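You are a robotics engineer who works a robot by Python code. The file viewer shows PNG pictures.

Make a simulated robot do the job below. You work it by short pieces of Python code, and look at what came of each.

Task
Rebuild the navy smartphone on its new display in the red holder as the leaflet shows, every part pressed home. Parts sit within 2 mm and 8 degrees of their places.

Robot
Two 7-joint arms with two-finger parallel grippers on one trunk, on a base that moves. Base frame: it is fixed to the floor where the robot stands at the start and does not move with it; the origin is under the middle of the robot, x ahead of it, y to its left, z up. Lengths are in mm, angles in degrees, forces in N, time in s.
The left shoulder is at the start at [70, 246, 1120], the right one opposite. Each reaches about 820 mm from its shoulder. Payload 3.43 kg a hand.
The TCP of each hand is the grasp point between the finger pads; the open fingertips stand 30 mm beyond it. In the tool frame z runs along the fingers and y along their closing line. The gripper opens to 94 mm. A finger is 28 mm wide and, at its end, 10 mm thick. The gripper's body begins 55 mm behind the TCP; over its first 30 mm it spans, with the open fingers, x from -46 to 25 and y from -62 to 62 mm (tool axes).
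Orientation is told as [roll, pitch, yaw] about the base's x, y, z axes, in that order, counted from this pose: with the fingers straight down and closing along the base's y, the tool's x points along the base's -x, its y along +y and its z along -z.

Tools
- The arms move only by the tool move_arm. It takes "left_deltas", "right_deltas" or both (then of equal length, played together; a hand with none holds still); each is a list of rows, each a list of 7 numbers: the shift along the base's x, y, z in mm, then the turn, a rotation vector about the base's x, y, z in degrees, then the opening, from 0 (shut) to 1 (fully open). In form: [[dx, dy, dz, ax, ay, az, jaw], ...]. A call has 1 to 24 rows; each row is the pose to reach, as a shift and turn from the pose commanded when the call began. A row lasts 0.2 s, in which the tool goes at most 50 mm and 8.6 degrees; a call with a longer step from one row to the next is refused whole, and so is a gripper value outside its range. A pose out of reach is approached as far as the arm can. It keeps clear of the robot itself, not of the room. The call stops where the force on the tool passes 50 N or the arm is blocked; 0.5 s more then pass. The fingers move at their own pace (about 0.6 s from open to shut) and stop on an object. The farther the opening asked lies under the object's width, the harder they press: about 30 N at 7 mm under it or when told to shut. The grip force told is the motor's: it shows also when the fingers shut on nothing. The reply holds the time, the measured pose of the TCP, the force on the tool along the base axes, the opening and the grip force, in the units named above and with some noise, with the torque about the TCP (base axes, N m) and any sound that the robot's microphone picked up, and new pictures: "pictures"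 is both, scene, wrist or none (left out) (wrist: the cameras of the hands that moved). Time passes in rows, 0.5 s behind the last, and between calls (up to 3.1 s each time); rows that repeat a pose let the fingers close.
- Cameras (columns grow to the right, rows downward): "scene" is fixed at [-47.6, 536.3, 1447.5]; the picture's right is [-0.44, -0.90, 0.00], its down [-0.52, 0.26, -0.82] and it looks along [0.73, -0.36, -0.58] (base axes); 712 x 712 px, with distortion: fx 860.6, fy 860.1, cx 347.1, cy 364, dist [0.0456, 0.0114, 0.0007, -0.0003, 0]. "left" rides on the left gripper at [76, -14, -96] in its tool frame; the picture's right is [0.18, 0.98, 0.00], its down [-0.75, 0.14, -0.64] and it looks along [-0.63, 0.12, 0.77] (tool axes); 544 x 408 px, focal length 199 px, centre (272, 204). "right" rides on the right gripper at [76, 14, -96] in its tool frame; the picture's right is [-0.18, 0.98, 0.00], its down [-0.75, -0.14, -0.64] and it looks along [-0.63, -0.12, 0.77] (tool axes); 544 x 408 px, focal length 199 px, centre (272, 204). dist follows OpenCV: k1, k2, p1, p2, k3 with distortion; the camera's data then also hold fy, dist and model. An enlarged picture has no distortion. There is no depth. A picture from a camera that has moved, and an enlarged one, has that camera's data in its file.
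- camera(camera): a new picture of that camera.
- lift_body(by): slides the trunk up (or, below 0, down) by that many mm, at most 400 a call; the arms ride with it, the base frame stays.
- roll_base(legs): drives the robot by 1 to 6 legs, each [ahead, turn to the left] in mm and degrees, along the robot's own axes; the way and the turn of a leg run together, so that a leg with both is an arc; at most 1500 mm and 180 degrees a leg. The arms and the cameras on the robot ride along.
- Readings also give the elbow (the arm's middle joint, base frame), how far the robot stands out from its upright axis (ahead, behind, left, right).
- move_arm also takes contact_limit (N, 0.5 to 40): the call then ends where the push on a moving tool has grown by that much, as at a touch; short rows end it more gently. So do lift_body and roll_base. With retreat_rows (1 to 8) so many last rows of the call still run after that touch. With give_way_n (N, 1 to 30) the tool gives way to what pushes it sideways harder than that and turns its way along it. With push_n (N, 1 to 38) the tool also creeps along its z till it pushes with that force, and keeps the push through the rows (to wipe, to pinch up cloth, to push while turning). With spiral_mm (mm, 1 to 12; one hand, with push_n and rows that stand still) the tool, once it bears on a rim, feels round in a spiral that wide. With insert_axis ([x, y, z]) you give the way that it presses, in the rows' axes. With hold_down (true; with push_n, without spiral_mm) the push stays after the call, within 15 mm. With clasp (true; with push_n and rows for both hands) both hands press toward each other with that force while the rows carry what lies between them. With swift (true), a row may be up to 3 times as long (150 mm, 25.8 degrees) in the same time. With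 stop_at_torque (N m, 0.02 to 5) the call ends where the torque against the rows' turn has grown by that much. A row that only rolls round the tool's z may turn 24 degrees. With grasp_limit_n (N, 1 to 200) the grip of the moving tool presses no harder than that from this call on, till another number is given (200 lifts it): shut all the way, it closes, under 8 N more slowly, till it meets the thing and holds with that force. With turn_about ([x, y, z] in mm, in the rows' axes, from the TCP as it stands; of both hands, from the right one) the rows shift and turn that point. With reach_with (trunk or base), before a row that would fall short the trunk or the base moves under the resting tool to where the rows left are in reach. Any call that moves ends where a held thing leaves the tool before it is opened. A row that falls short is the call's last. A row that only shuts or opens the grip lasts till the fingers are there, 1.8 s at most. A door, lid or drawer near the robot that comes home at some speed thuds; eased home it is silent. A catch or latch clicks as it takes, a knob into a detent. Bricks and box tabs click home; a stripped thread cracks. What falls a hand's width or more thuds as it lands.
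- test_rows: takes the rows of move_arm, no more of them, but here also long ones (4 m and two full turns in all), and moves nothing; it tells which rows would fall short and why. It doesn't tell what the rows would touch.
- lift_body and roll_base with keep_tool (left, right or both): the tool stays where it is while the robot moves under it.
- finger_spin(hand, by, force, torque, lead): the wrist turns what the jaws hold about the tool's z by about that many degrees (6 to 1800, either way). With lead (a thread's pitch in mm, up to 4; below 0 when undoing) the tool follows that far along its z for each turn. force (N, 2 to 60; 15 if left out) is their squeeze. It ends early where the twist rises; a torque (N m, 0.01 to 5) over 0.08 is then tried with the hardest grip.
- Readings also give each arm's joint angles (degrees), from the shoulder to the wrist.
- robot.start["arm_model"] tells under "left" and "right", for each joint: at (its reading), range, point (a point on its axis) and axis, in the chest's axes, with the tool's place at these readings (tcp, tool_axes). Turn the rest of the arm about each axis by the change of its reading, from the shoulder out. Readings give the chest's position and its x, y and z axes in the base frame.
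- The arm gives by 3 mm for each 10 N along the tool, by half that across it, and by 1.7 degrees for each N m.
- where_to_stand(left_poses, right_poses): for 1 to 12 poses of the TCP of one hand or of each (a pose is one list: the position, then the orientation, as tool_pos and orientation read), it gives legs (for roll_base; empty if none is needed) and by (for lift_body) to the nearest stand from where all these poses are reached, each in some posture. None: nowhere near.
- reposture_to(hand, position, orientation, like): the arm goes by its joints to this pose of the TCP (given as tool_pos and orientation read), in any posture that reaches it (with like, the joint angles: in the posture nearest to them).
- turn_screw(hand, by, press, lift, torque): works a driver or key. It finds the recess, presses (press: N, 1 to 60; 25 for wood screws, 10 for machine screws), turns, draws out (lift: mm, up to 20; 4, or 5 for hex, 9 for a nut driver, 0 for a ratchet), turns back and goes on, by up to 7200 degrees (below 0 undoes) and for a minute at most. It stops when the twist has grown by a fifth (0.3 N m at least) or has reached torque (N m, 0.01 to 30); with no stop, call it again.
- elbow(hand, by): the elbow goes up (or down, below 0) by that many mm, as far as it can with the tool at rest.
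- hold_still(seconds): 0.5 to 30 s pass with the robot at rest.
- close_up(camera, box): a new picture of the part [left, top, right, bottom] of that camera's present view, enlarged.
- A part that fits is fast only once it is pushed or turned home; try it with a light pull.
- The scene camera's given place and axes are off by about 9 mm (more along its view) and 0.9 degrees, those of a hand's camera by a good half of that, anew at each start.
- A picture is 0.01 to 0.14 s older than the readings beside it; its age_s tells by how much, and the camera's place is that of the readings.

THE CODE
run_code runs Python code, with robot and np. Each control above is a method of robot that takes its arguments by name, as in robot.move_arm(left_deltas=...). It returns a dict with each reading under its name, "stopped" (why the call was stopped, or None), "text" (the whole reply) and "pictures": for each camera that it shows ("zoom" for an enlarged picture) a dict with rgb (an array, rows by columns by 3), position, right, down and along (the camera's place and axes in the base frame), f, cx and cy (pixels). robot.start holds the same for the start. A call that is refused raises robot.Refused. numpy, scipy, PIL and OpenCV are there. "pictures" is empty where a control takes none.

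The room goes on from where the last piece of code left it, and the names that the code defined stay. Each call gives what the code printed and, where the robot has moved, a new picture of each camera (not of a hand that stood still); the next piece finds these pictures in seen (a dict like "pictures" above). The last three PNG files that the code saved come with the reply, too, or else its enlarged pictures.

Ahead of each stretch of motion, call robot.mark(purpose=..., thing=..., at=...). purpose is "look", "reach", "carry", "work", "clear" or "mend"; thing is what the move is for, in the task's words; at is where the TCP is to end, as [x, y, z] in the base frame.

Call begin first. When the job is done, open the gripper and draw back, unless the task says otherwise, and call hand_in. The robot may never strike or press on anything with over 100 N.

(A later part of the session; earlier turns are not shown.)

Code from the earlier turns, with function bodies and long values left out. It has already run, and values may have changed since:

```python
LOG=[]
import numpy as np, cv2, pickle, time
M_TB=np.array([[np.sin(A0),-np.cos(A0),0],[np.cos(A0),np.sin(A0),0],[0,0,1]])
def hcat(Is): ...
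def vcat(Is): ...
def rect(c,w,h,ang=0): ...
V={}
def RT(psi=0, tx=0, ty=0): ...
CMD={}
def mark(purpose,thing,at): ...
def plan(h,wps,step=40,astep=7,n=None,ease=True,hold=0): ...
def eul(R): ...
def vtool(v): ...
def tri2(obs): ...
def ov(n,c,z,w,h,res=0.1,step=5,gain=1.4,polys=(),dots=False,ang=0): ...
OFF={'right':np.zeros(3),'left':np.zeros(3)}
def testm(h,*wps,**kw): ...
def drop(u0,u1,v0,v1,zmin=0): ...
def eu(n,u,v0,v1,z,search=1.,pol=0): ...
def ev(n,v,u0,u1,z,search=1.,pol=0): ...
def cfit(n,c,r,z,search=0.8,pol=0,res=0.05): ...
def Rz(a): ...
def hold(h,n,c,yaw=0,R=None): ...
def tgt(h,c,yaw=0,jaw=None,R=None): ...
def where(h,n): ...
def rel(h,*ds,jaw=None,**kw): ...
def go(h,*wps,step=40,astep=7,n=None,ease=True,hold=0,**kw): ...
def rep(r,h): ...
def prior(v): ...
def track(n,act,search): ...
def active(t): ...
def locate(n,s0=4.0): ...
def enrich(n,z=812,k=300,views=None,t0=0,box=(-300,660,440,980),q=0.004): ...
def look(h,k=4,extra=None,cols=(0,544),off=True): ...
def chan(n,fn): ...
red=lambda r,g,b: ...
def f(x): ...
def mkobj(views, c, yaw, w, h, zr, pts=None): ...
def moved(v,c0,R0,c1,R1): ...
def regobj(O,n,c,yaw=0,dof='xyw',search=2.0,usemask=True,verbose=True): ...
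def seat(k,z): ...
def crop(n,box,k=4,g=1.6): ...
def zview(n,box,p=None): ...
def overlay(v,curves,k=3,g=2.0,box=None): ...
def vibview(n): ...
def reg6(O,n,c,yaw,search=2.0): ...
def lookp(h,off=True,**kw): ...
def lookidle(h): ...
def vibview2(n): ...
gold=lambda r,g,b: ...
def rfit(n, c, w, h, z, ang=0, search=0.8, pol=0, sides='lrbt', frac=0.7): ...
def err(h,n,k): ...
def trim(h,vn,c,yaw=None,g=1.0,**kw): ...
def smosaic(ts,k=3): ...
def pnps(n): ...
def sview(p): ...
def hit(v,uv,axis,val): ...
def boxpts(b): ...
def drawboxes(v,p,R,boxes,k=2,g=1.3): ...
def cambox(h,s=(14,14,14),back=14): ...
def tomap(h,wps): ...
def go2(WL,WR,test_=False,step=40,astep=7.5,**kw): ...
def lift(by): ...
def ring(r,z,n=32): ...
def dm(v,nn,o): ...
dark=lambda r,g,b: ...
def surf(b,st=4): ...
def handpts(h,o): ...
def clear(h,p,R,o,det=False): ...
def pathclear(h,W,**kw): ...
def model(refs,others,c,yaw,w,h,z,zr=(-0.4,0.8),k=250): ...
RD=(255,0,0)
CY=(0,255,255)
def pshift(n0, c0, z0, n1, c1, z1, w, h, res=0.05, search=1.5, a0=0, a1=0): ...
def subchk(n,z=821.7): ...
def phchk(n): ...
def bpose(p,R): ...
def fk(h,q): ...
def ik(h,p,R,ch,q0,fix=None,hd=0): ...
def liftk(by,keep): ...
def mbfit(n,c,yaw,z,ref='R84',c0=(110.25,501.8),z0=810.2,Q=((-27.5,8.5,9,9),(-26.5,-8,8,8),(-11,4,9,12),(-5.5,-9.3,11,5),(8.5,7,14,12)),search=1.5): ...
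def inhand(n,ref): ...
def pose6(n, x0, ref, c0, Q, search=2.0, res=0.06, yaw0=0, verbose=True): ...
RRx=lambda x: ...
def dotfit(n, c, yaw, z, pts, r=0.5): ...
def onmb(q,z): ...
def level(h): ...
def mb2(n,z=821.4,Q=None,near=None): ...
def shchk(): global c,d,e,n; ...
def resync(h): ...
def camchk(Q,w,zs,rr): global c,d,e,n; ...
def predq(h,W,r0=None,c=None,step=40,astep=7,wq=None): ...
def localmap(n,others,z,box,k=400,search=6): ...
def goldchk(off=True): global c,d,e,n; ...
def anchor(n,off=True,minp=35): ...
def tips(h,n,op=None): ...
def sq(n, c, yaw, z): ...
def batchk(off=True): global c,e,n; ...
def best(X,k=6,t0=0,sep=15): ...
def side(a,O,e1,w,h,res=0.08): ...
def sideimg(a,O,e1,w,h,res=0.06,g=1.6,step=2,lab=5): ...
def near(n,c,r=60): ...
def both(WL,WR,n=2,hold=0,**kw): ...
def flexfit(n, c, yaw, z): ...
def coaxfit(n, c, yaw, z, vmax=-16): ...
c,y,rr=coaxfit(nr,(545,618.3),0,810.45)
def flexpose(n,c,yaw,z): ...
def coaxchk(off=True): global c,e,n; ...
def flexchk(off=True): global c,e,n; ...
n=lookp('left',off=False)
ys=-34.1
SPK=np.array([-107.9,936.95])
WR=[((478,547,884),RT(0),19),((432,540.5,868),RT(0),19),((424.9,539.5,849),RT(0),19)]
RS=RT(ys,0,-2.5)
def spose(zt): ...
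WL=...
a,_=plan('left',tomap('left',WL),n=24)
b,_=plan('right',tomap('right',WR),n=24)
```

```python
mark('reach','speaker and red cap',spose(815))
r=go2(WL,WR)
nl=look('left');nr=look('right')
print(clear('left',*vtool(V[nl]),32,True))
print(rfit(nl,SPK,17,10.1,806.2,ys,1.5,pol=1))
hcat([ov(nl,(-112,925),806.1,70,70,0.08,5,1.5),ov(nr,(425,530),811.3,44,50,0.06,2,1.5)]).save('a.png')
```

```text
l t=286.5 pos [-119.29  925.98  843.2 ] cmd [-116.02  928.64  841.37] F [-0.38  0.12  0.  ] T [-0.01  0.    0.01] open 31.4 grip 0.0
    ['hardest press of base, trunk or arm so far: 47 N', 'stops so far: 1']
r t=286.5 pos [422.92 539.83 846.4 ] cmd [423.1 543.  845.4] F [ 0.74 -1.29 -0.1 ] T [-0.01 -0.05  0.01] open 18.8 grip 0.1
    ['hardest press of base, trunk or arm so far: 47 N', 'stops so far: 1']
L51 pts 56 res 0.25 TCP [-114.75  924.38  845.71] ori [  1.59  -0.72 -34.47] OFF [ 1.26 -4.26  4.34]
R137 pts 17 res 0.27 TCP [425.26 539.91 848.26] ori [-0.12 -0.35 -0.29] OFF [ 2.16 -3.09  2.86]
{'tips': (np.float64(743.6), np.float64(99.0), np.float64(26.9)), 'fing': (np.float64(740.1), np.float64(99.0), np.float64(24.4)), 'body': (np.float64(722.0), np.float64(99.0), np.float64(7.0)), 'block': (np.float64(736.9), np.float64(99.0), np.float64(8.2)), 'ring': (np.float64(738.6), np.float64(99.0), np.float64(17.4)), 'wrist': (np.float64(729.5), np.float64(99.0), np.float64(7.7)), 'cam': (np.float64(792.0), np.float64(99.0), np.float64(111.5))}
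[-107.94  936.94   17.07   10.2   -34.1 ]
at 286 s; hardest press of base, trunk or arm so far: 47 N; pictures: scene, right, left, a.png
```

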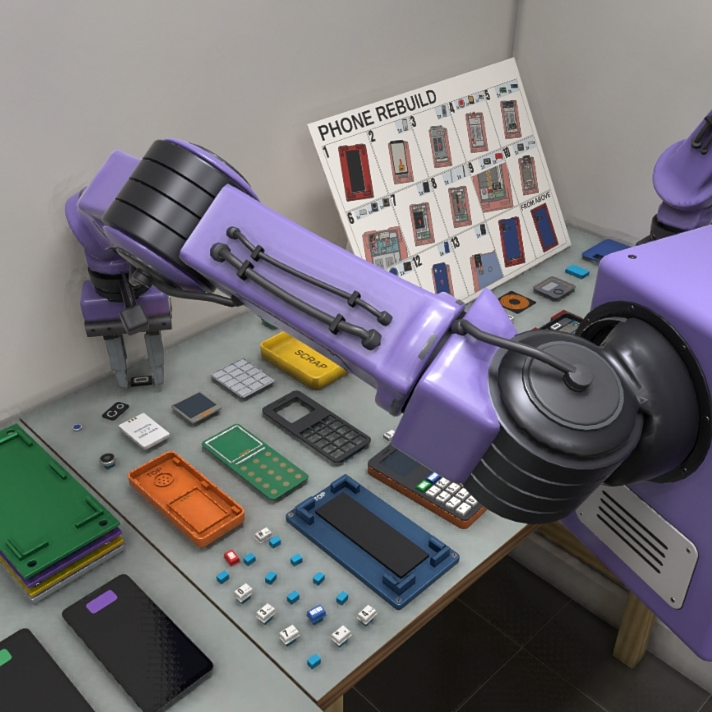

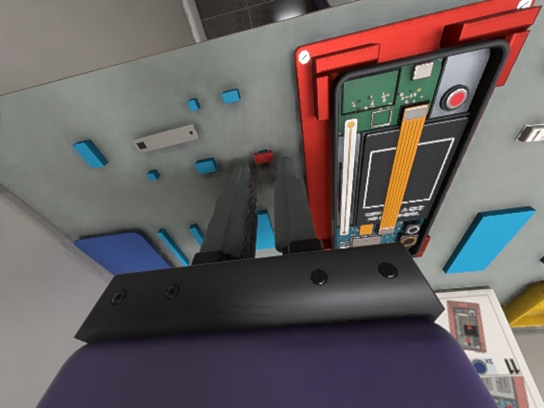

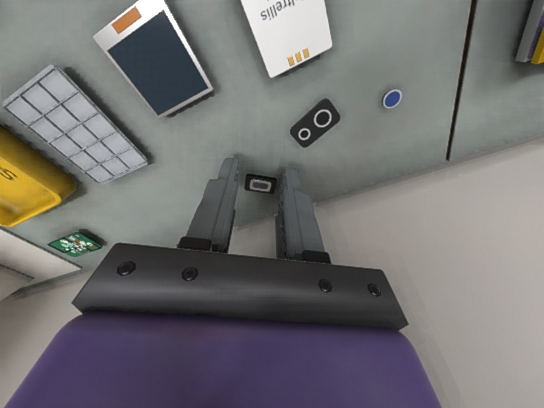

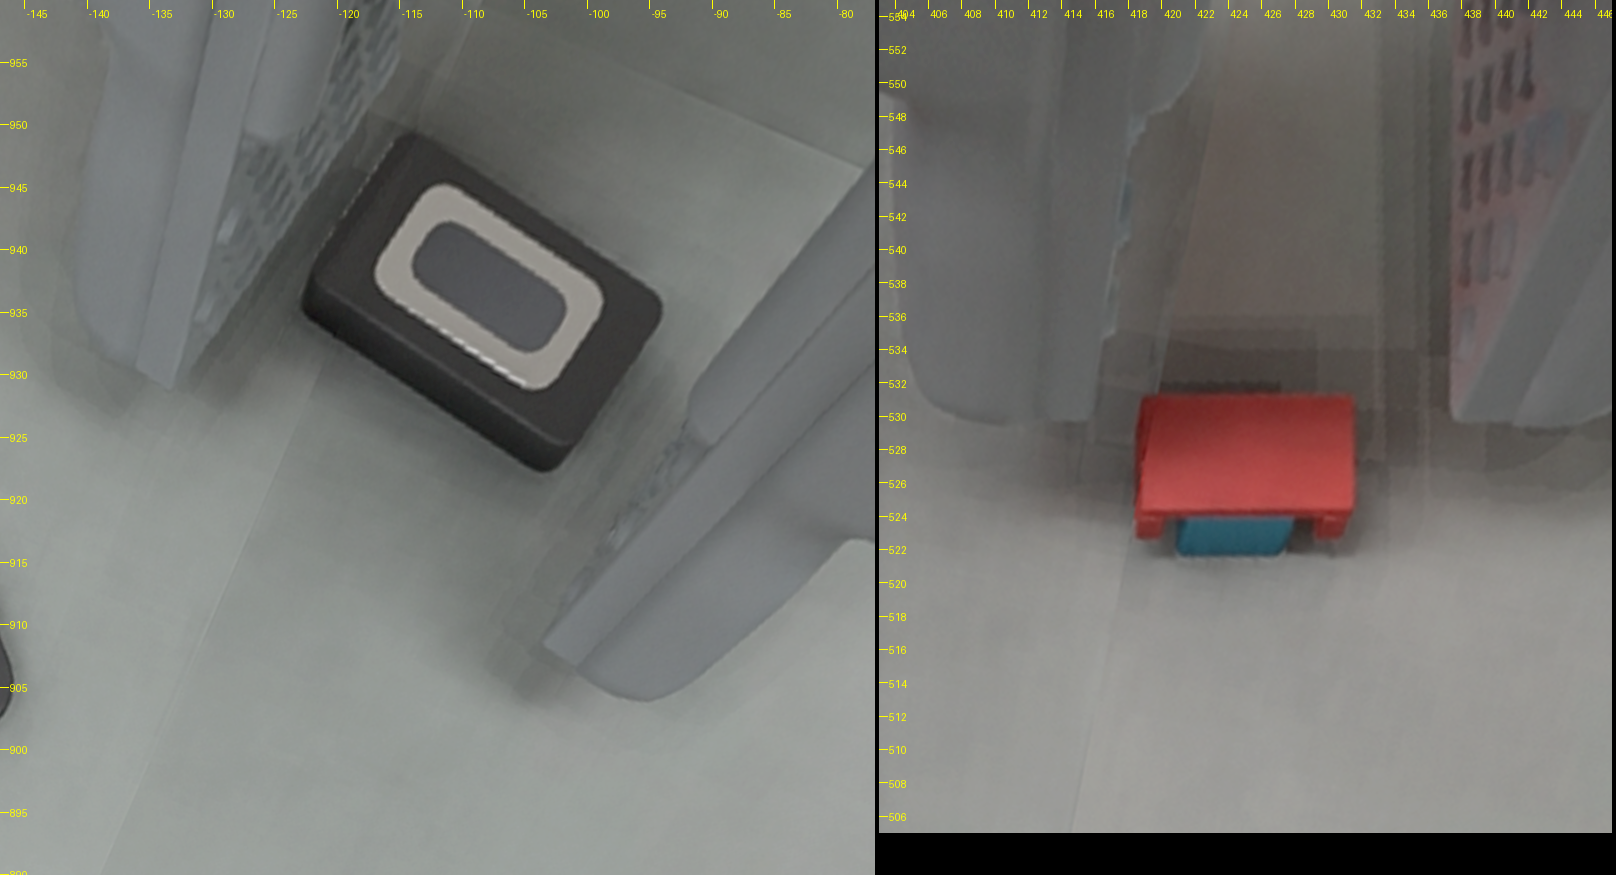

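```python
obs=[]
for a in('R137','R63','R46','R57','R10','R13','R117','R132','R136','R133'):
    try:
        z=809.8;c0=np.array([425.2,528.6])
        u1=eu(a,c0[0]+6.35,c0[1]-2.5,c0[1]+2.5,z,1.2);vv=ev(a,c0[1]+3.4,c0[0]-3,c0[0]+3,z,1.2) if V[a]['o'][1]<528 else ev(a,c0[1]-3.4,c0[0]-3,c0[0]+3,z,1.2)+6.85
        print(a,V[a].get('anch'),V[a]['o'].round(0),round(u1-6.35,2),round(vv-3.42,2))
        if not V[a].get('anch'): obs.append((a,(u1-6.35,vv-3.42,z)))
    except Exception as e: print(a,e)
print(tri2(obs))
print(tri2([(a,np.r_[rfit(a,SPK,17,10.1,806.2,ys,0.8,pol=1)[:2],806.2]) for a in('L51','L38','L5','L2')]))
print(rfit('L51',SPK,26,15,806,ys,0.8,sides='lrt'))
hcat([ov(a,(425,528),809.8,22,18,0.05,2,1.5) for a in('R137','R136','R132','R63')]).save('a.png')
```

```text
R137 None [406. 465. 941.] 425.44 528.7
R63 True [325. 554. 945.] 425.66 528.64
R46 True [306. 555. 945.] 425.76 528.28
R57 True [339. 485. 943.] 425.48 528.79
R10 None [321. 492. 933.] 425.52 528.56
R13 None [321. 489. 948.] 425.5 528.57
R117 True [400. 541. 965.] 424.02 529.06
R132 True [362. 485. 946.] 425.06 529.33
R136 True [463. 472. 976.] 424.73 529.39
R133 True [463. 472. 976.] 424.75 529.35
(array([425.39, 528.55, 809.96]), array([0.06, 0.04, 0.03]))
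(array([-107.94,  936.87,  806.32]), array([0.04, 0.12, 0.01, 0.1 ]))
[-107.93  936.78   25.65   15.    -34.21]
at 286 s; hardest press of base, trunk or arm so far: 47 N; pictures: a.png
```

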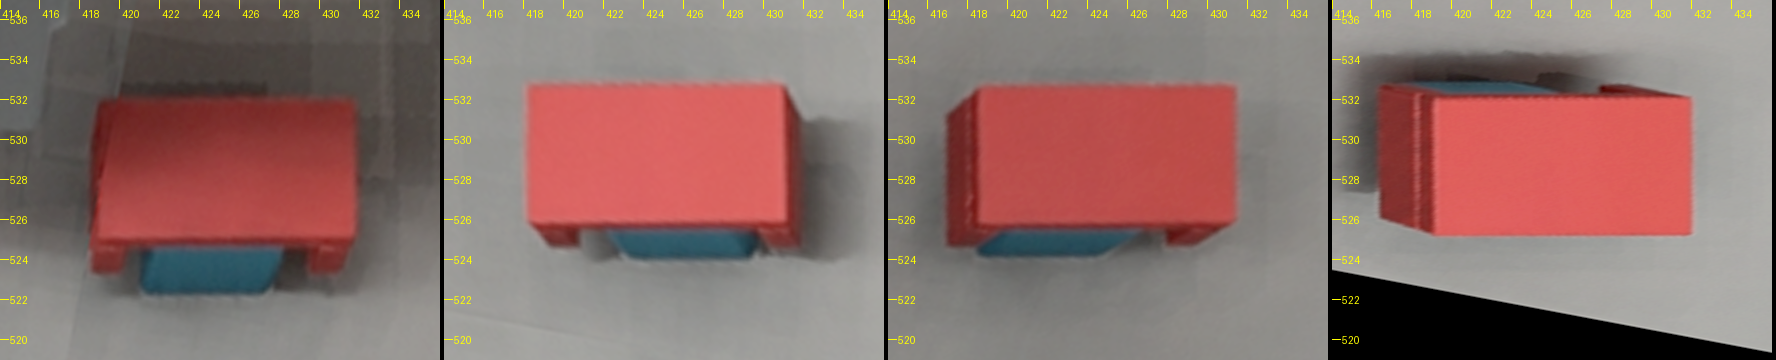

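```python
SPK=np.array([-107.94,936.87]);CAP=np.array([425.35,528.55,809.85])
mark('reach','speaker and red cap',spose(804.6))
WL=tomap('left',[(spose(808),RS,31),(spose(804.6),RS,31)]);WR=tomap('right',[((425.35,539.6,843),RT(0),18),((425.35,539.6,839.35),RT(0),18)])
r=both(WL,WR,n=3,contact_limit=5)
nl=look('left');nr=look('right')
print(spose(804.6),eul(RS),clear('left',*vtool(V[nl]),32));print(tips('left',nl),tips('right',nr))
print(rfit(nl,SPK,17,10.1,806.3,ys,1.0,pol=1),rfit(nr,CAP,12.9,7,809.85,0,0.8,sides='rt'))
hcat([ov(nl,(-112,925),806.1,70,70,0.08,5,1.5),ov(nr,(425,530),809.85,44,50,0.06,2,1.5)]).save('a.png')
```

```text
l t=287.6 pos [-118.87  928.9   833.9 ] cmd [-116.12  930.91  830.84] F [ 0.92 -0.09  0.3 ] T [ 0.01 -0.03  0.03] open 31.4 grip 0.1
    ['hardest press of base, trunk or arm so far: 47 N', 'stops so far: 1']
r t=287.6 pos [423.25 541.51 837.2 ] cmd [423.19 542.69 836.49] F [-0.34 -0.73 -0.2 ] T [-0.    0.02  0.03] open 18.8 grip 0.1
    ['hardest press of base, trunk or arm so far: 47 N', 'stops so far: 1']
L52 pts 18 res 0.56 TCP [-113.91  927.16  836.  ] ori [  2.33   0.34 -33.8 ] OFF [ 2.21 -3.76  5.16]
R138 pts 9 res 0.16 TCP [424.89 539.72 839.49] ori [0.19 0.08 0.16] OFF [ 1.7  -2.97  3.  ]
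[-114.86  926.66  835.17] [  2.5   0.  -34.1] 6.2
[[ -92.54  931.18  805.9 ]
 [-108.11  907.94  804.76]
 [-118.63  948.65  806.09]
 [-134.2   925.4   804.95]] [[434.21 553.85 808.92]
 [434.29 525.85 808.83]
 [415.41 553.79 808.95]
 [415.49 525.79 808.86]]
[-108.    936.77   17.06   10.15  -34.25] [425.33 528.71  12.9    7.    -0.04]
at 288 s; hardest press of base, trunk or arm so far: 47 N; pictures: scene, right, left, a.png
```

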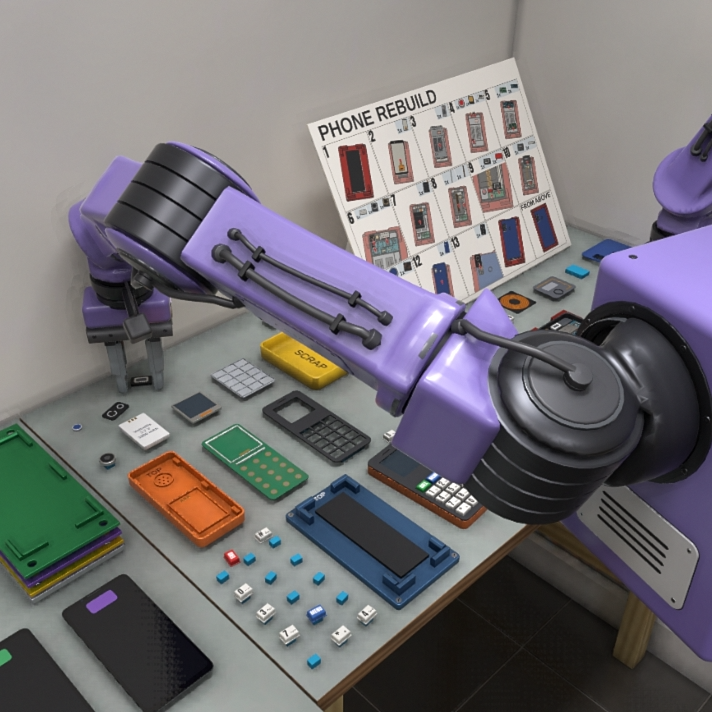

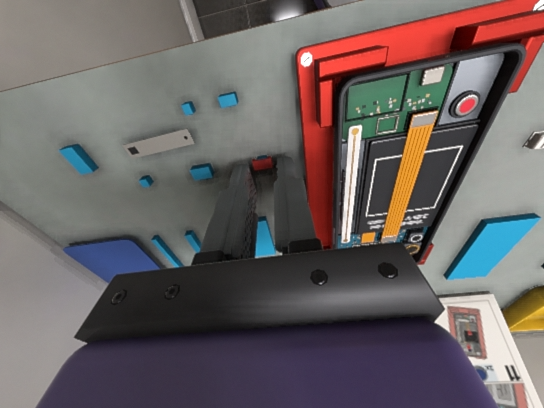

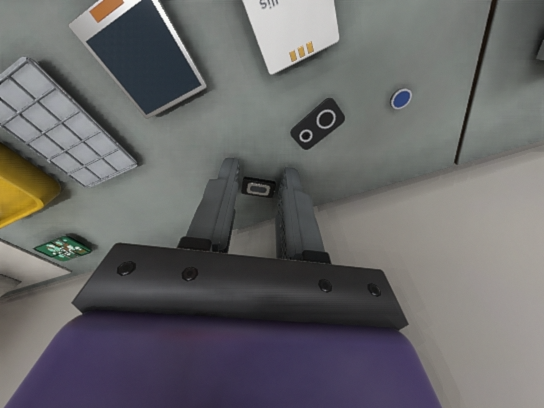

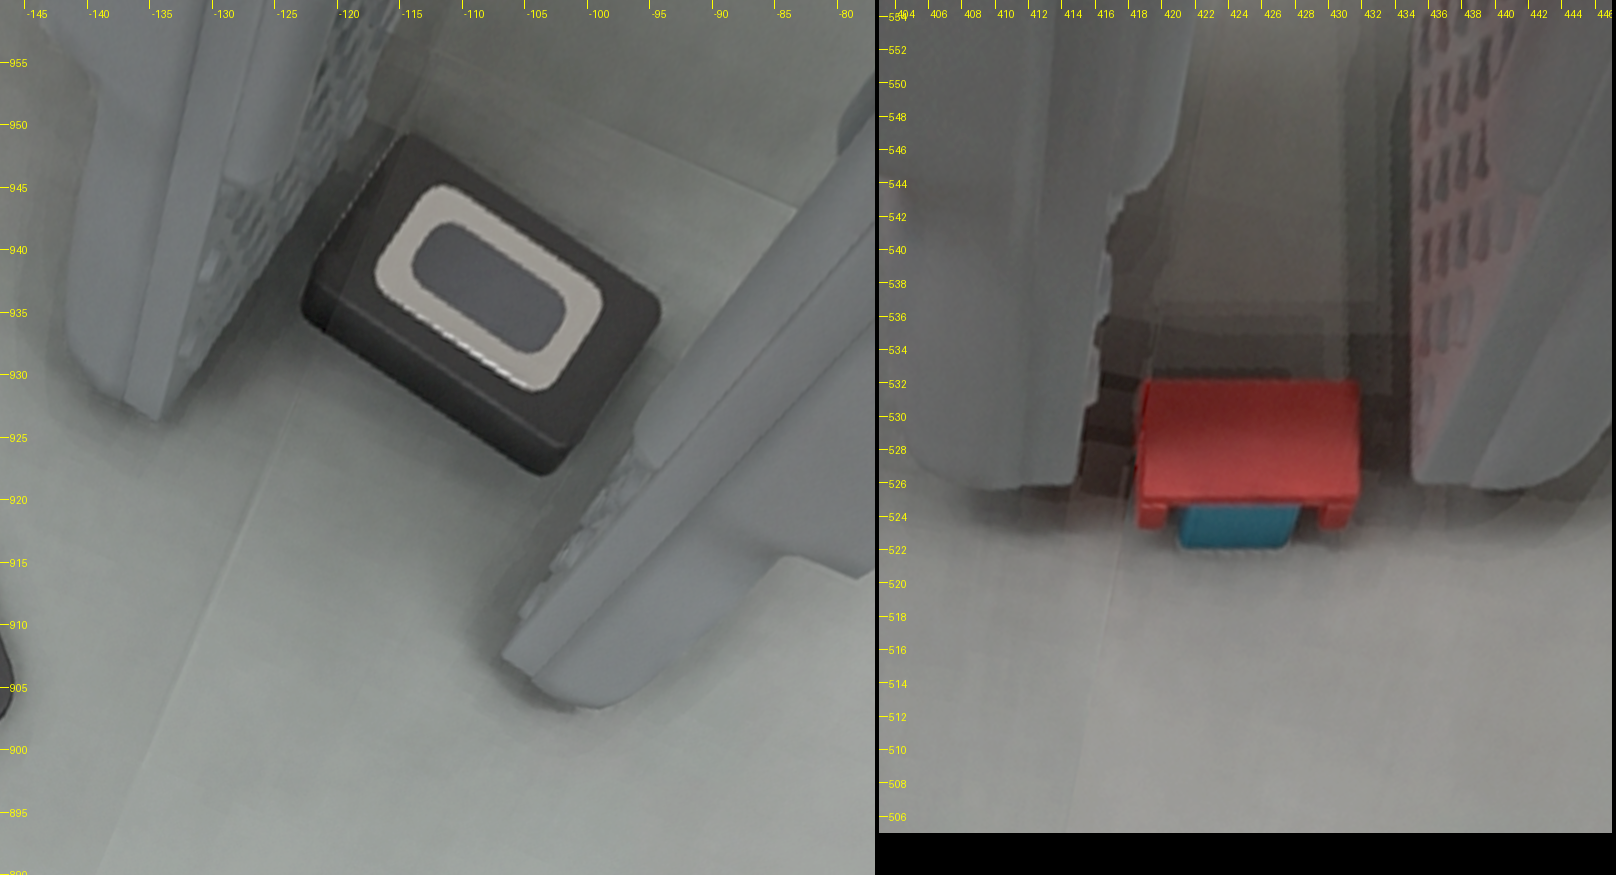

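```python
pl,pr=CMD['left']['p'],CMD['right']['p']
r=both([(pl+[-0.3,0,-0.9],None,31),(pl+[-0.3,0,-0.9],None,0)],[(pr+[0.4,0,-0.1],None,18),(pr+[0.4,0,-0.1],None,0)],n=2,hold=4,grasp_limit_n=10)
nl=look('left');nr=look('right')
print(tips('left',nl),tips('right',nr))
fs=rfit(nl,SPK,17,10.1,806.3,ys,1.0,pol=1);fc=rfit(nr,CAP,12.9,7,809.85,0,0.8,sides='t',frac=0.5);print(fs,fc)
hcat([ov(nl,(-112,925),806.1,70,70,0.08,5,1.5),ov(nr,(425,530),809.85,44,50,0.06,2,1.5)]).save('a.png')
```

```text
l t=289.6 pos [-118.45  927.29  832.6 ] cmd [-116.42  930.91  829.94] F [-0.35  0.22  0.1 ] T [-0.01  0.01  0.05] open 25.2 grip 7.8
    ['hardest press of base, trunk or arm so far: 47 N', 'stops so far: 1']
r t=289.6 pos [423.5  541.64 836.9 ] cmd [423.59 542.69 836.39] F [-0.38 -0.19  0.4 ] T [-0.    0.03 -0.01] open 13.0 grip 8.3
    ['hardest press of base, trunk or arm so far: 47 N', 'stops so far: 1']
L53 pts 16 res 0.92 TCP [-114.65  926.77  834.74] ori [  2.25   0.24 -33.7 ] OFF [ 1.77 -4.14  4.81]
R139 pts 8 res 0.17 TCP [425.18 539.85 839.1 ] ori [0.17 0.09 0.18] OFF [ 1.59 -2.84  2.71]
[[ -95.85  932.49  804.66]
 [-111.37  909.22  803.56]
 [-116.81  946.47  804.77]
 [-132.34  923.2   803.67]] [[431.59 553.96 808.53]
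 [431.67 525.96 808.44]
 [418.59 553.92 808.55]
 [418.67 525.92 808.46]]
[-107.8   936.76   17.04   10.14  -33.82] [425.35 529.02  12.9    7.    -1.5 ]
at 290 s; hardest press of base, trunk or arm so far: 47 N; pictures: scene, right, left, a.png
```

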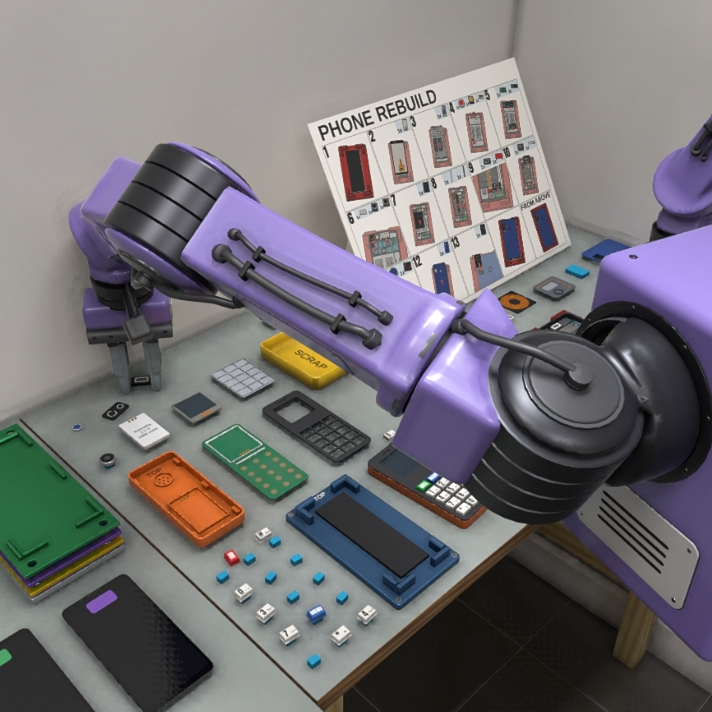

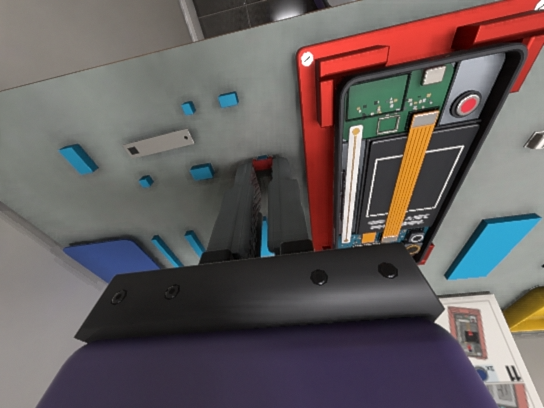

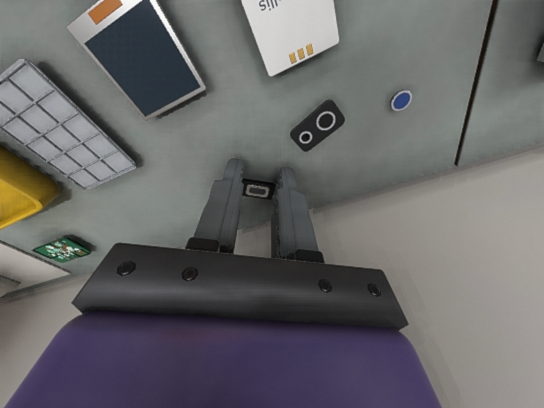

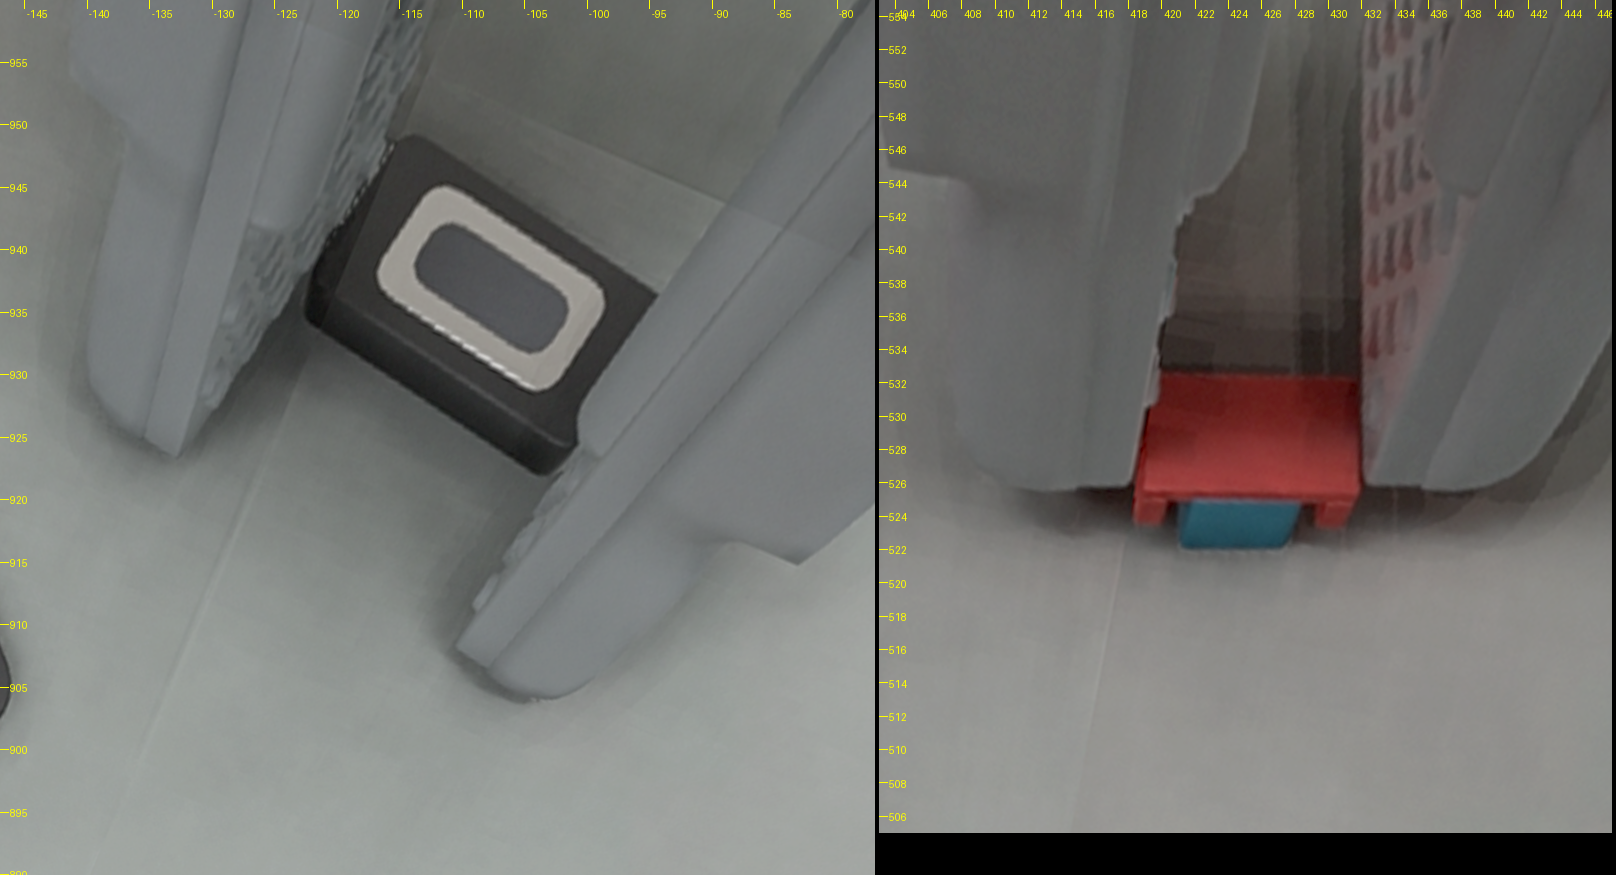

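```python
hold('left',nl,np.r_[fs[:2],806.3],fs[4]);SPV=nl
hold('right',nr,(425.25,528.85,809.85),0.1);CPV=nr
SP=np.array([359.8,497.2])
t=tgt('left',np.r_[SP,836],-180+0.07);print(t[0],eul(t[1]))
p0=vtool(V[nl])[0]
WL=[(p0+[0,-4,22],RS,0),((-80,885,895),RT(-48,0,-2),0),((70,760,920),RT(-100),0),((260,590,912),RT(-160,0,-2),0),(t[0]+[-8,6,22],t[1],0),(t[0],t[1],0)]
WR=[((426,539.5,858),RT(0),0),((460,538,882),RT(0),0),((502,535,882),RT(0),0)]
OFF['left']=np.array([1.2,-4.0,4.2])
print(np.round(pathclear('left',WL,astep=7.5)));print(predq('left',WL).round(0)[-4:]);print(predq('right',WR).round(0)[-1:])
go2(WL,WR,test_=True,astep=7.9)
```

```text
in hand [-10.99  -0.28  28.9 ]
in hand [11.09 -0.08 29.21]
[359.92 509.32 864.44] [   2.25    0.24 -179.81]
[11. 22. 38. 52. 66. 80. 96. 99. 99. 99. 99. 99. 99. 99. 99. 99. 99. 99. 99. 99. 99. 99. 99. 99. 99.]
[[ -15.  590. 1203.  116.   -7.   69.   88.  -38.  -80.  -46.]
 [  11.  580. 1191.  114.  -13.   70.   83.  -38.  -81.  -49.]
 [  29.  571. 1178.  111.  -17.   70.   79.  -39.  -82.  -53.]
 [  42.  566. 1163.  109.  -20.   69.   77.  -41.  -80.  -54.]]
[[ 444.  334. 1332.  156.   16.   -8.  122.  -10.  -39.   -2.]]
24 every row is in reach
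at 290 s; hardest press of base, trunk or arm so far: 47 N; pictures: scene
```

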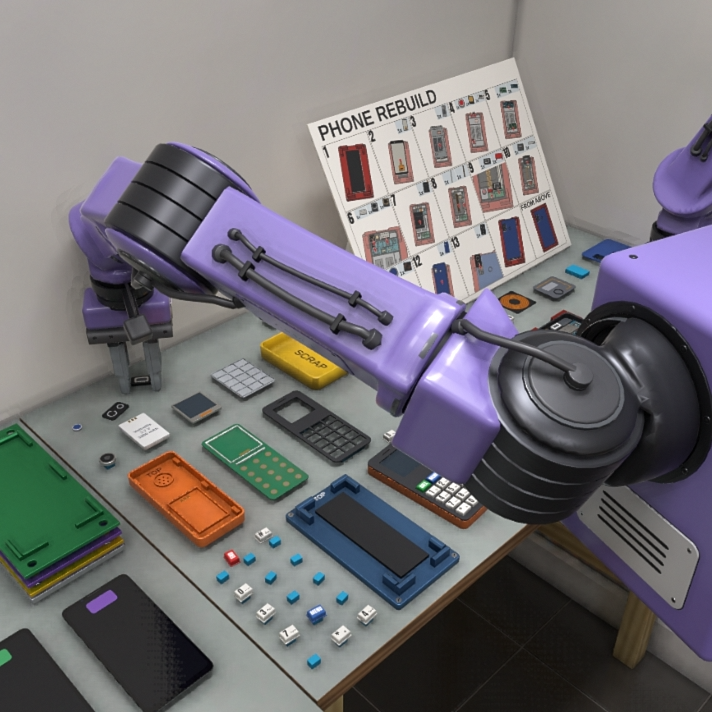

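```python
drop(-125,-90,920,952);drop(417,434,520,535,806)
mark('carry','speaker',(359.9,509.3,859))
r=go2(WL,WR,astep=7.9)
def spkchk(off=True,right=False):
    global n,c,e,nr
    n=lookp('left',off=off);c,e=where('left',n);print('held',c,e,'ERR',c[:2]-SP);print('seen',rfit(n,c,17,10.1,c[2],e[2],0.8,pol=1));print(tips('left',n)[:,1:].round(2).tolist())
    Is=[ov(n,(355,502),c[2],52,40,0.06,2,1.5,polys=[(rect(c[:2],25.7,15,e[2]),RD)]),ov(n,(355,502),822.4,52,40,0.06,2,1.5,polys=[(rect(SP,26.8,16,0),CY)])]
    if right:
        nr=lookp('right',off=False);print('seen r',rfit(nr,c,17,10.1,c[2],e[2],1.2,pol=1))
        vcat([hcat(Is),hcat([ov(nr,(355,502),c[2],52,40,0.06,2,1.5,polys=[(rect(c[:2],25.7,15,e[2]),RD)]),ov(nr,(355,502),822.4,52,40,0.06,2,1.5,polys=[(rect(SP,26.8,16,0),CY)])])]).save('a.png')
    else: hcat(Is).save('a.png')
spkchk(True,True)
```

```text
l t=295.0 pos [355.49 510.95 863.9 ] cmd [358.72 513.32 860.24] F [ 1.01 -0.12  0.6 ] T [0.01 0.04 0.05] open 25.2 grip 8.3
    ['hardest press of base, trunk or arm so far: 47 N', 'stops so far: 1']
r t=295.0 pos [500.24 535.74 878.6 ] cmd [500.41 537.84 879.29] F [-0.98 -0.42  0.2 ] T [-0.02 -0.03  0.  ] open 13.0 grip 7.9
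    ['hardest press of base, trunk or arm so far: 47 N', 'stops so far: 1']
L54 pts 58 res 0.42 TCP [359.35 508.92 866.08] ori [  1.44   0.5  179.92] OFF [ 0.63 -4.4   5.84]
reg6: few 3
  last phone pose TCP [358.96 509.47 866.11] [   1.44    0.5  -179.92] OFF [ 0.24 -3.85  5.87]
held [358.94 497.76 837.5 ] [ -0.81   0.26 179.96] ERR [-0.86  0.56]
seen [358.94 497.79  17.01   9.94 179.68]
[[494.69, 835.77], [522.68, 835.06], [494.72, 835.99], [522.71, 835.28]]
R140 pts 15 res 0.23 TCP [502.65 533.9  881.53] ori [ 0.17  0.13 -0.27] OFF [ 2.24 -3.95  2.23]
reg6: few 0
  last phone pose TCP [502.19 534.85 881.56] [ 0.17  0.13 -0.11] OFF [ 1.78 -2.99  2.26]
seen r [358.75 497.47  16.41  10.43 184.48]
at 295 s; hardest press of base, trunk or arm so far: 47 N; pictures: scene, right, left, a.png
```

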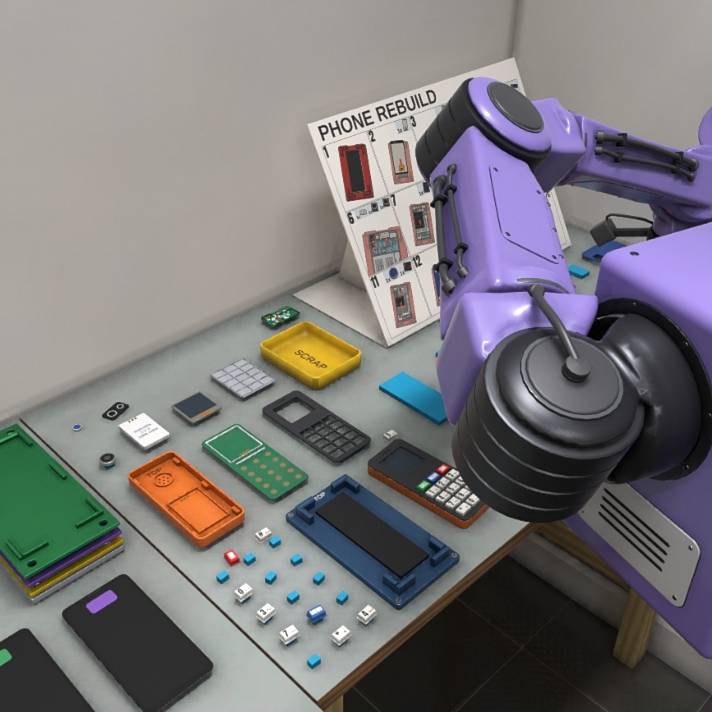

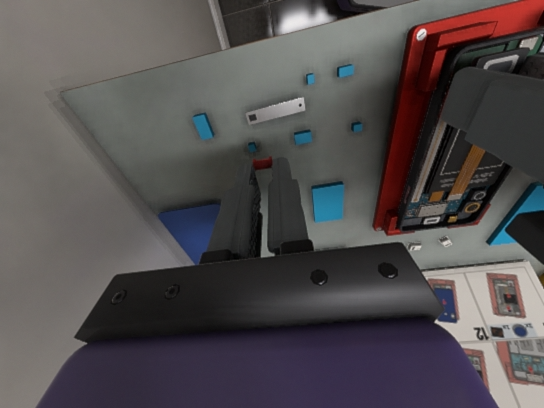

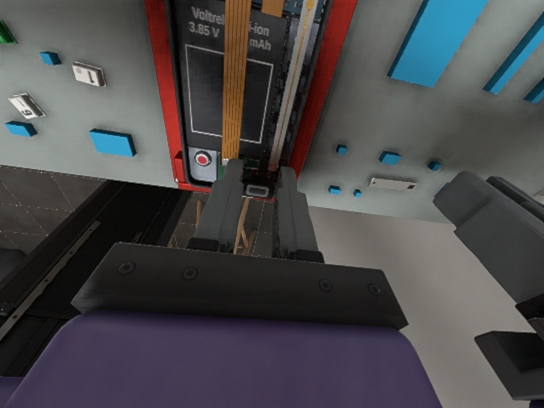

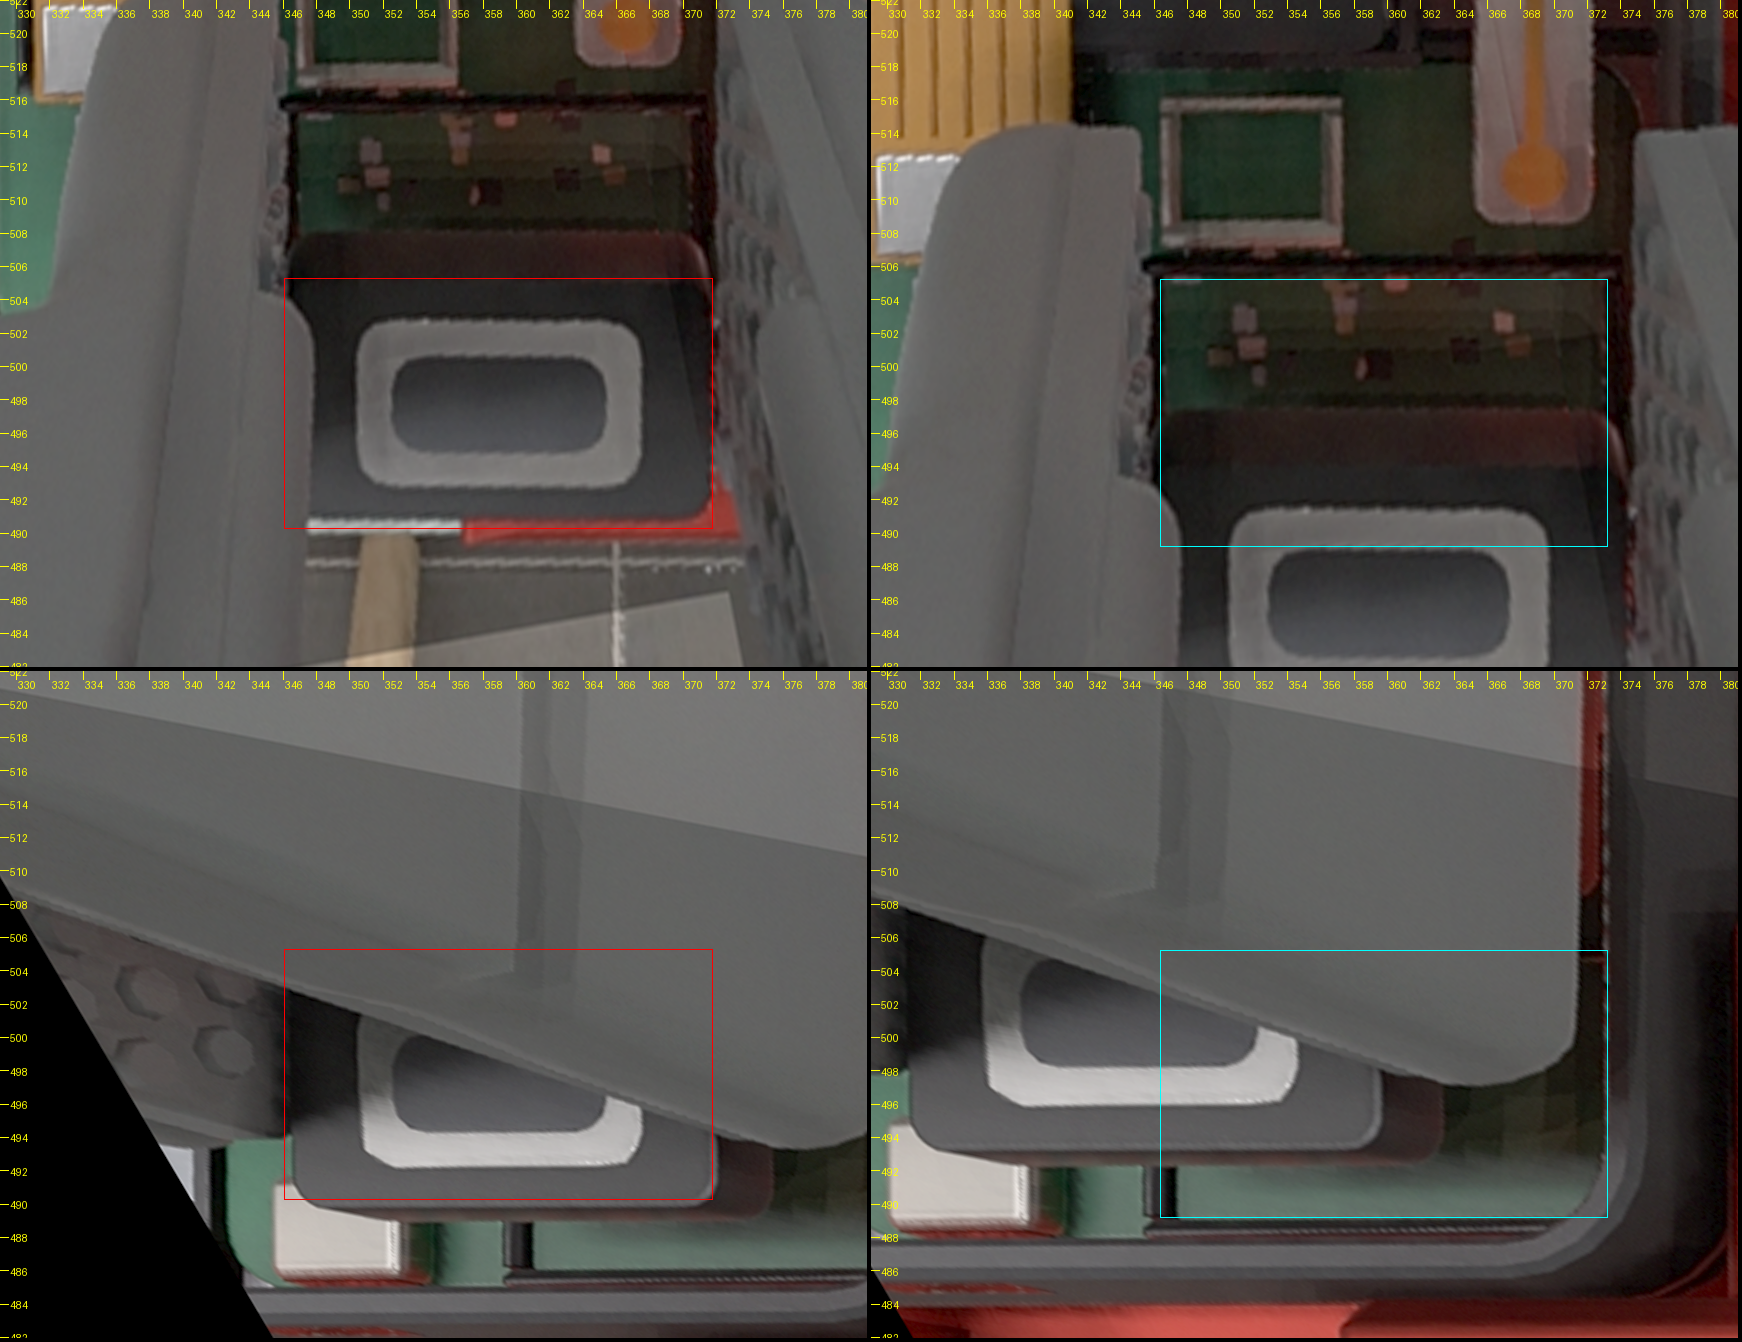

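```python
SP=np.array([359.8,497.12])
SQ=[((351.2,500.6),821.5,6,6),((358.2,501.5),821.5,6,6.5),((365.5,501.5),821.5,7,5),((351.7,511.4),822.3,13,10.5),((337,502.5),821.5,11,6),((335.8,491.8),823.7,11,8.5)]
def suboff(n,idx=range(6)):
    out=[]
    for i in idx:
        q,z,w,h=SQ[i];X,s=pshift('R132',q,z,n,q,z,w,h,0.05,1.2);out.append(np.r_[X-q,s])
    out=np.array(out);print(n,out.round(2).tolist());g=out[out[:,2]>0.6];return np.median(g[:,:2],0) if len(g) else np.zeros(2)
ol=suboff('L54');orr=suboff('R140');print(ol,orr)
print(ev('R140',492.3,354,364,837.5,0.7),ev('L54',492.8,354,364,837.5,0.7),ev('L54',502.8,354,364,837.5,0.7),eu('R140',350.6,495,499,837.5,0.6),eu('R140',367.5,494,495.5,837.5,0.6),V['R140']['o'],V['L54']['o'])
```

```text
L54 [[0.02, 0.05, 0.87], [0.03, 0.07, 0.82], [0.03, 0.13, 0.85], [0.15, 0.06, 0.39], [0.86, -0.41, 0.14], [1.14, 0.77, 0.06]]
R140 [[0.95, -1.2, 0.29], [1.06, 1.01, 0.09], [1.02, -1.2, 0.23], [-0.81, 0.4, 0.2], [1.2, -0.42, 0.09], [0.01, -0.66, 0.45]]
[0.03 0.07] [0. 0.]
492.28973 492.82367 502.76086 350.5709 367.48486 [483.89 459.01 973.57] [349.83 594.34 959.74]
at 295 s; hardest press of base, trunk or arm so far: 47 N; pictures: none, as the robot has not moved
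```

```python
r=trim('left','L54',np.r_[SP+[0.03,0.07],831.1],None,n=3,contact_limit=3)
spkchk(False);print(suboff(n,range(3)))
```

```text
l t=296.2 pos [356.67 509.41 857.  ] cmd [359.61 512.75 853.84] F [-0.22 -0.35 -0.7 ] T [ 0.03 -0.01 -0.01] open 25.2 grip 8.2
    ['hardest press of base, trunk or arm so far: 47 N', 'stops so far: 1']
L55 pts 53 res 0.39 TCP [360.44 508.97 858.99] ori [   1.45    0.6  -179.97] OFF [ 0.83 -3.78  5.15]
reg6: few 0
  last phone pose TCP [360.05 509.53 859.02] [   1.45    0.6  -179.81] OFF [ 0.44 -3.22  5.18]
held [360.1  497.81 830.41] [  -0.8     0.35 -179.93] ERR [0.3  0.69]
seen [ 360.11  497.84   17.02    9.94 -180.2 ]
[[494.71, 828.66], [522.7, 827.95], [494.8, 828.92], [522.79, 828.21]]
L55 [[0.06, 0.36, 0.44], [0.02, 0.06, 0.58], [0.03, 0.16, 0.37]]
[0. 0.]
at 296 s; hardest press of base, trunk or arm so far: 47 N; pictures: scene, left, a.png
```

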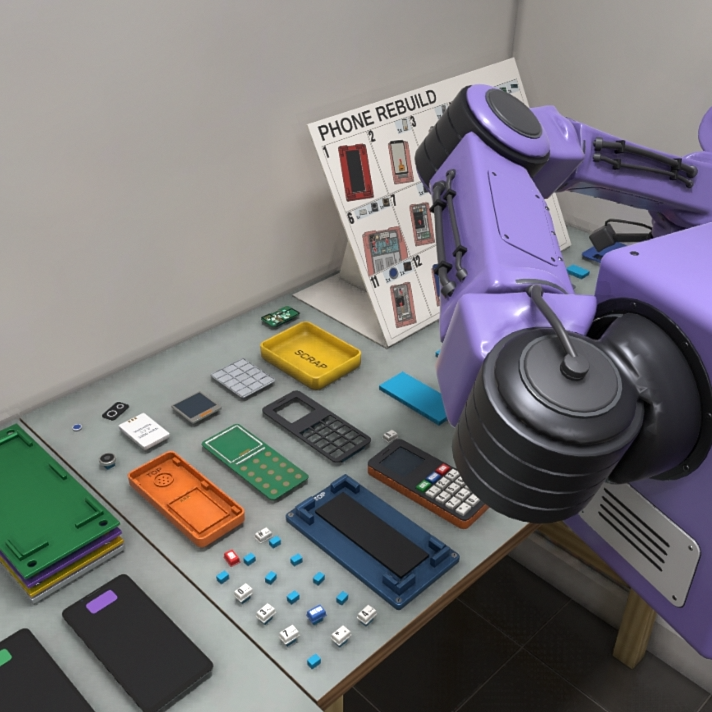

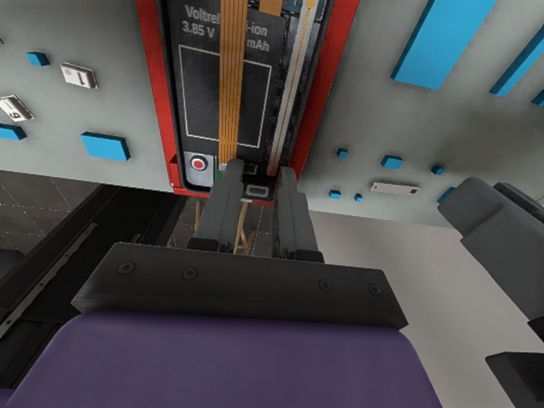

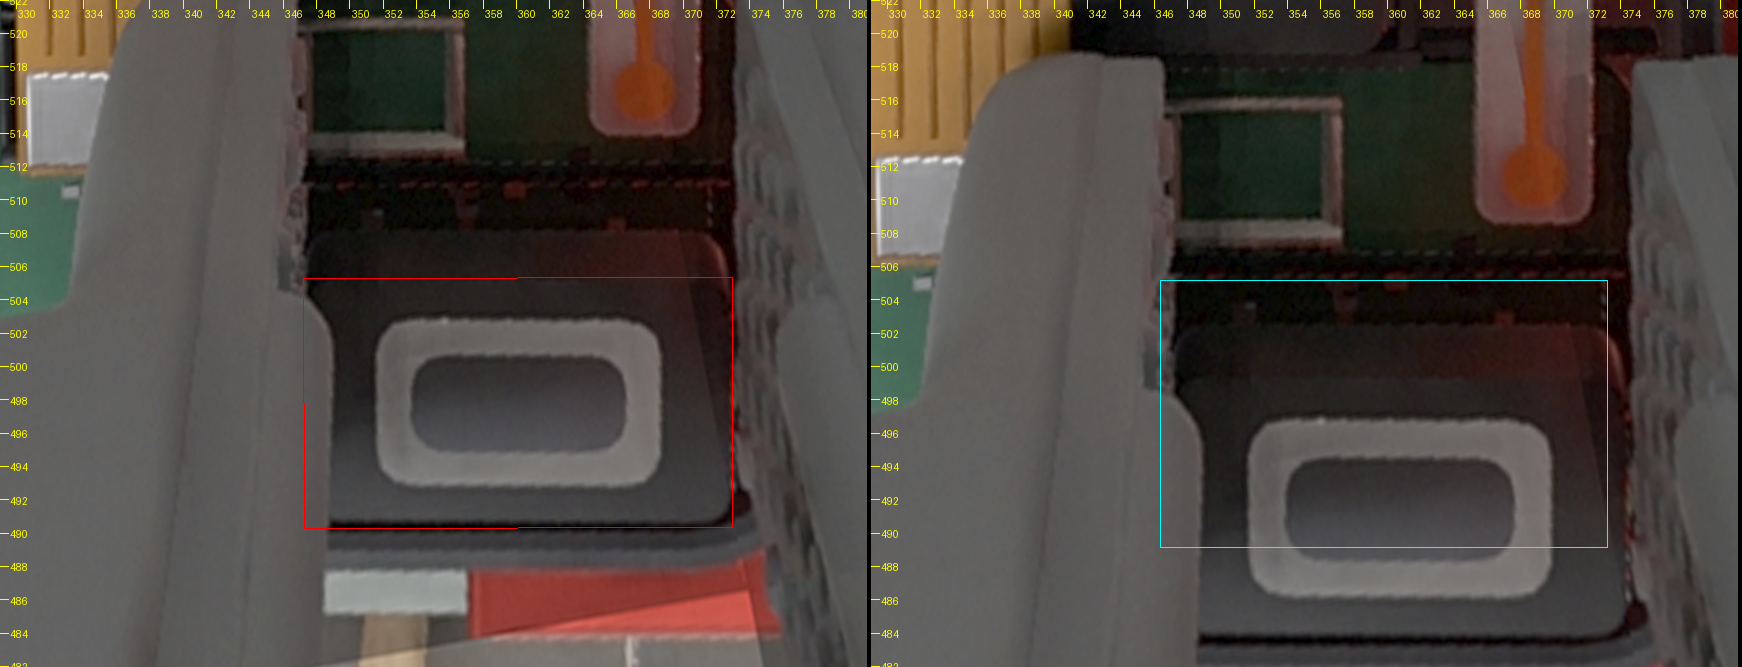

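```python
r=rel('left',(-0.1,-0.55,0.2),n=1)
spkchk(False,True);print(ev(nr,492.3,354,364,c[2],0.9))
```

```text
l t=296.7 pos [356.52 508.94 857.  ] cmd [359.51 512.2  854.04] F [-0.23  0.92  0.9 ] T [ 0.02  0.02 -0.04] open 25.2 grip 7.5
    ['hardest press of base, trunk or arm so far: 47 N', 'stops so far: 1']
L56 pts 53 res 0.35 TCP [359.94 508.56 859.63] ori [  1.45   0.6  179.99] OFF [ 0.43 -3.64  5.59]
reg6: few 1
  last phone pose TCP [359.55 509.11 859.66] [   1.45    0.6  -179.85] OFF [ 0.04 -3.09  5.62]
held [359.6  497.4  831.05] [  -0.8     0.36 -179.97] ERR [-0.2   0.28]
seen [ 359.6   497.42   17.02    9.94 -180.3 ]
[[494.31, 829.3], [522.3, 828.59], [494.38, 829.56], [522.37, 828.85]]
R141 pts 11 res 0.31 TCP [502.98 534.42 879.93] ori [ 0.18  0.23 -0.08] OFF [ 2.57 -3.42  0.64]
reg6: few 0
  last phone pose TCP [502.52 535.38 879.96] [0.18 0.23 0.08] OFF [ 2.11 -2.47  0.67]
seen r [ 360.64  497.07   16.04   11.02 -176.65]
491.5371
at 297 s; hardest press of base, trunk or arm so far: 47 N; pictures: scene, a.png
```

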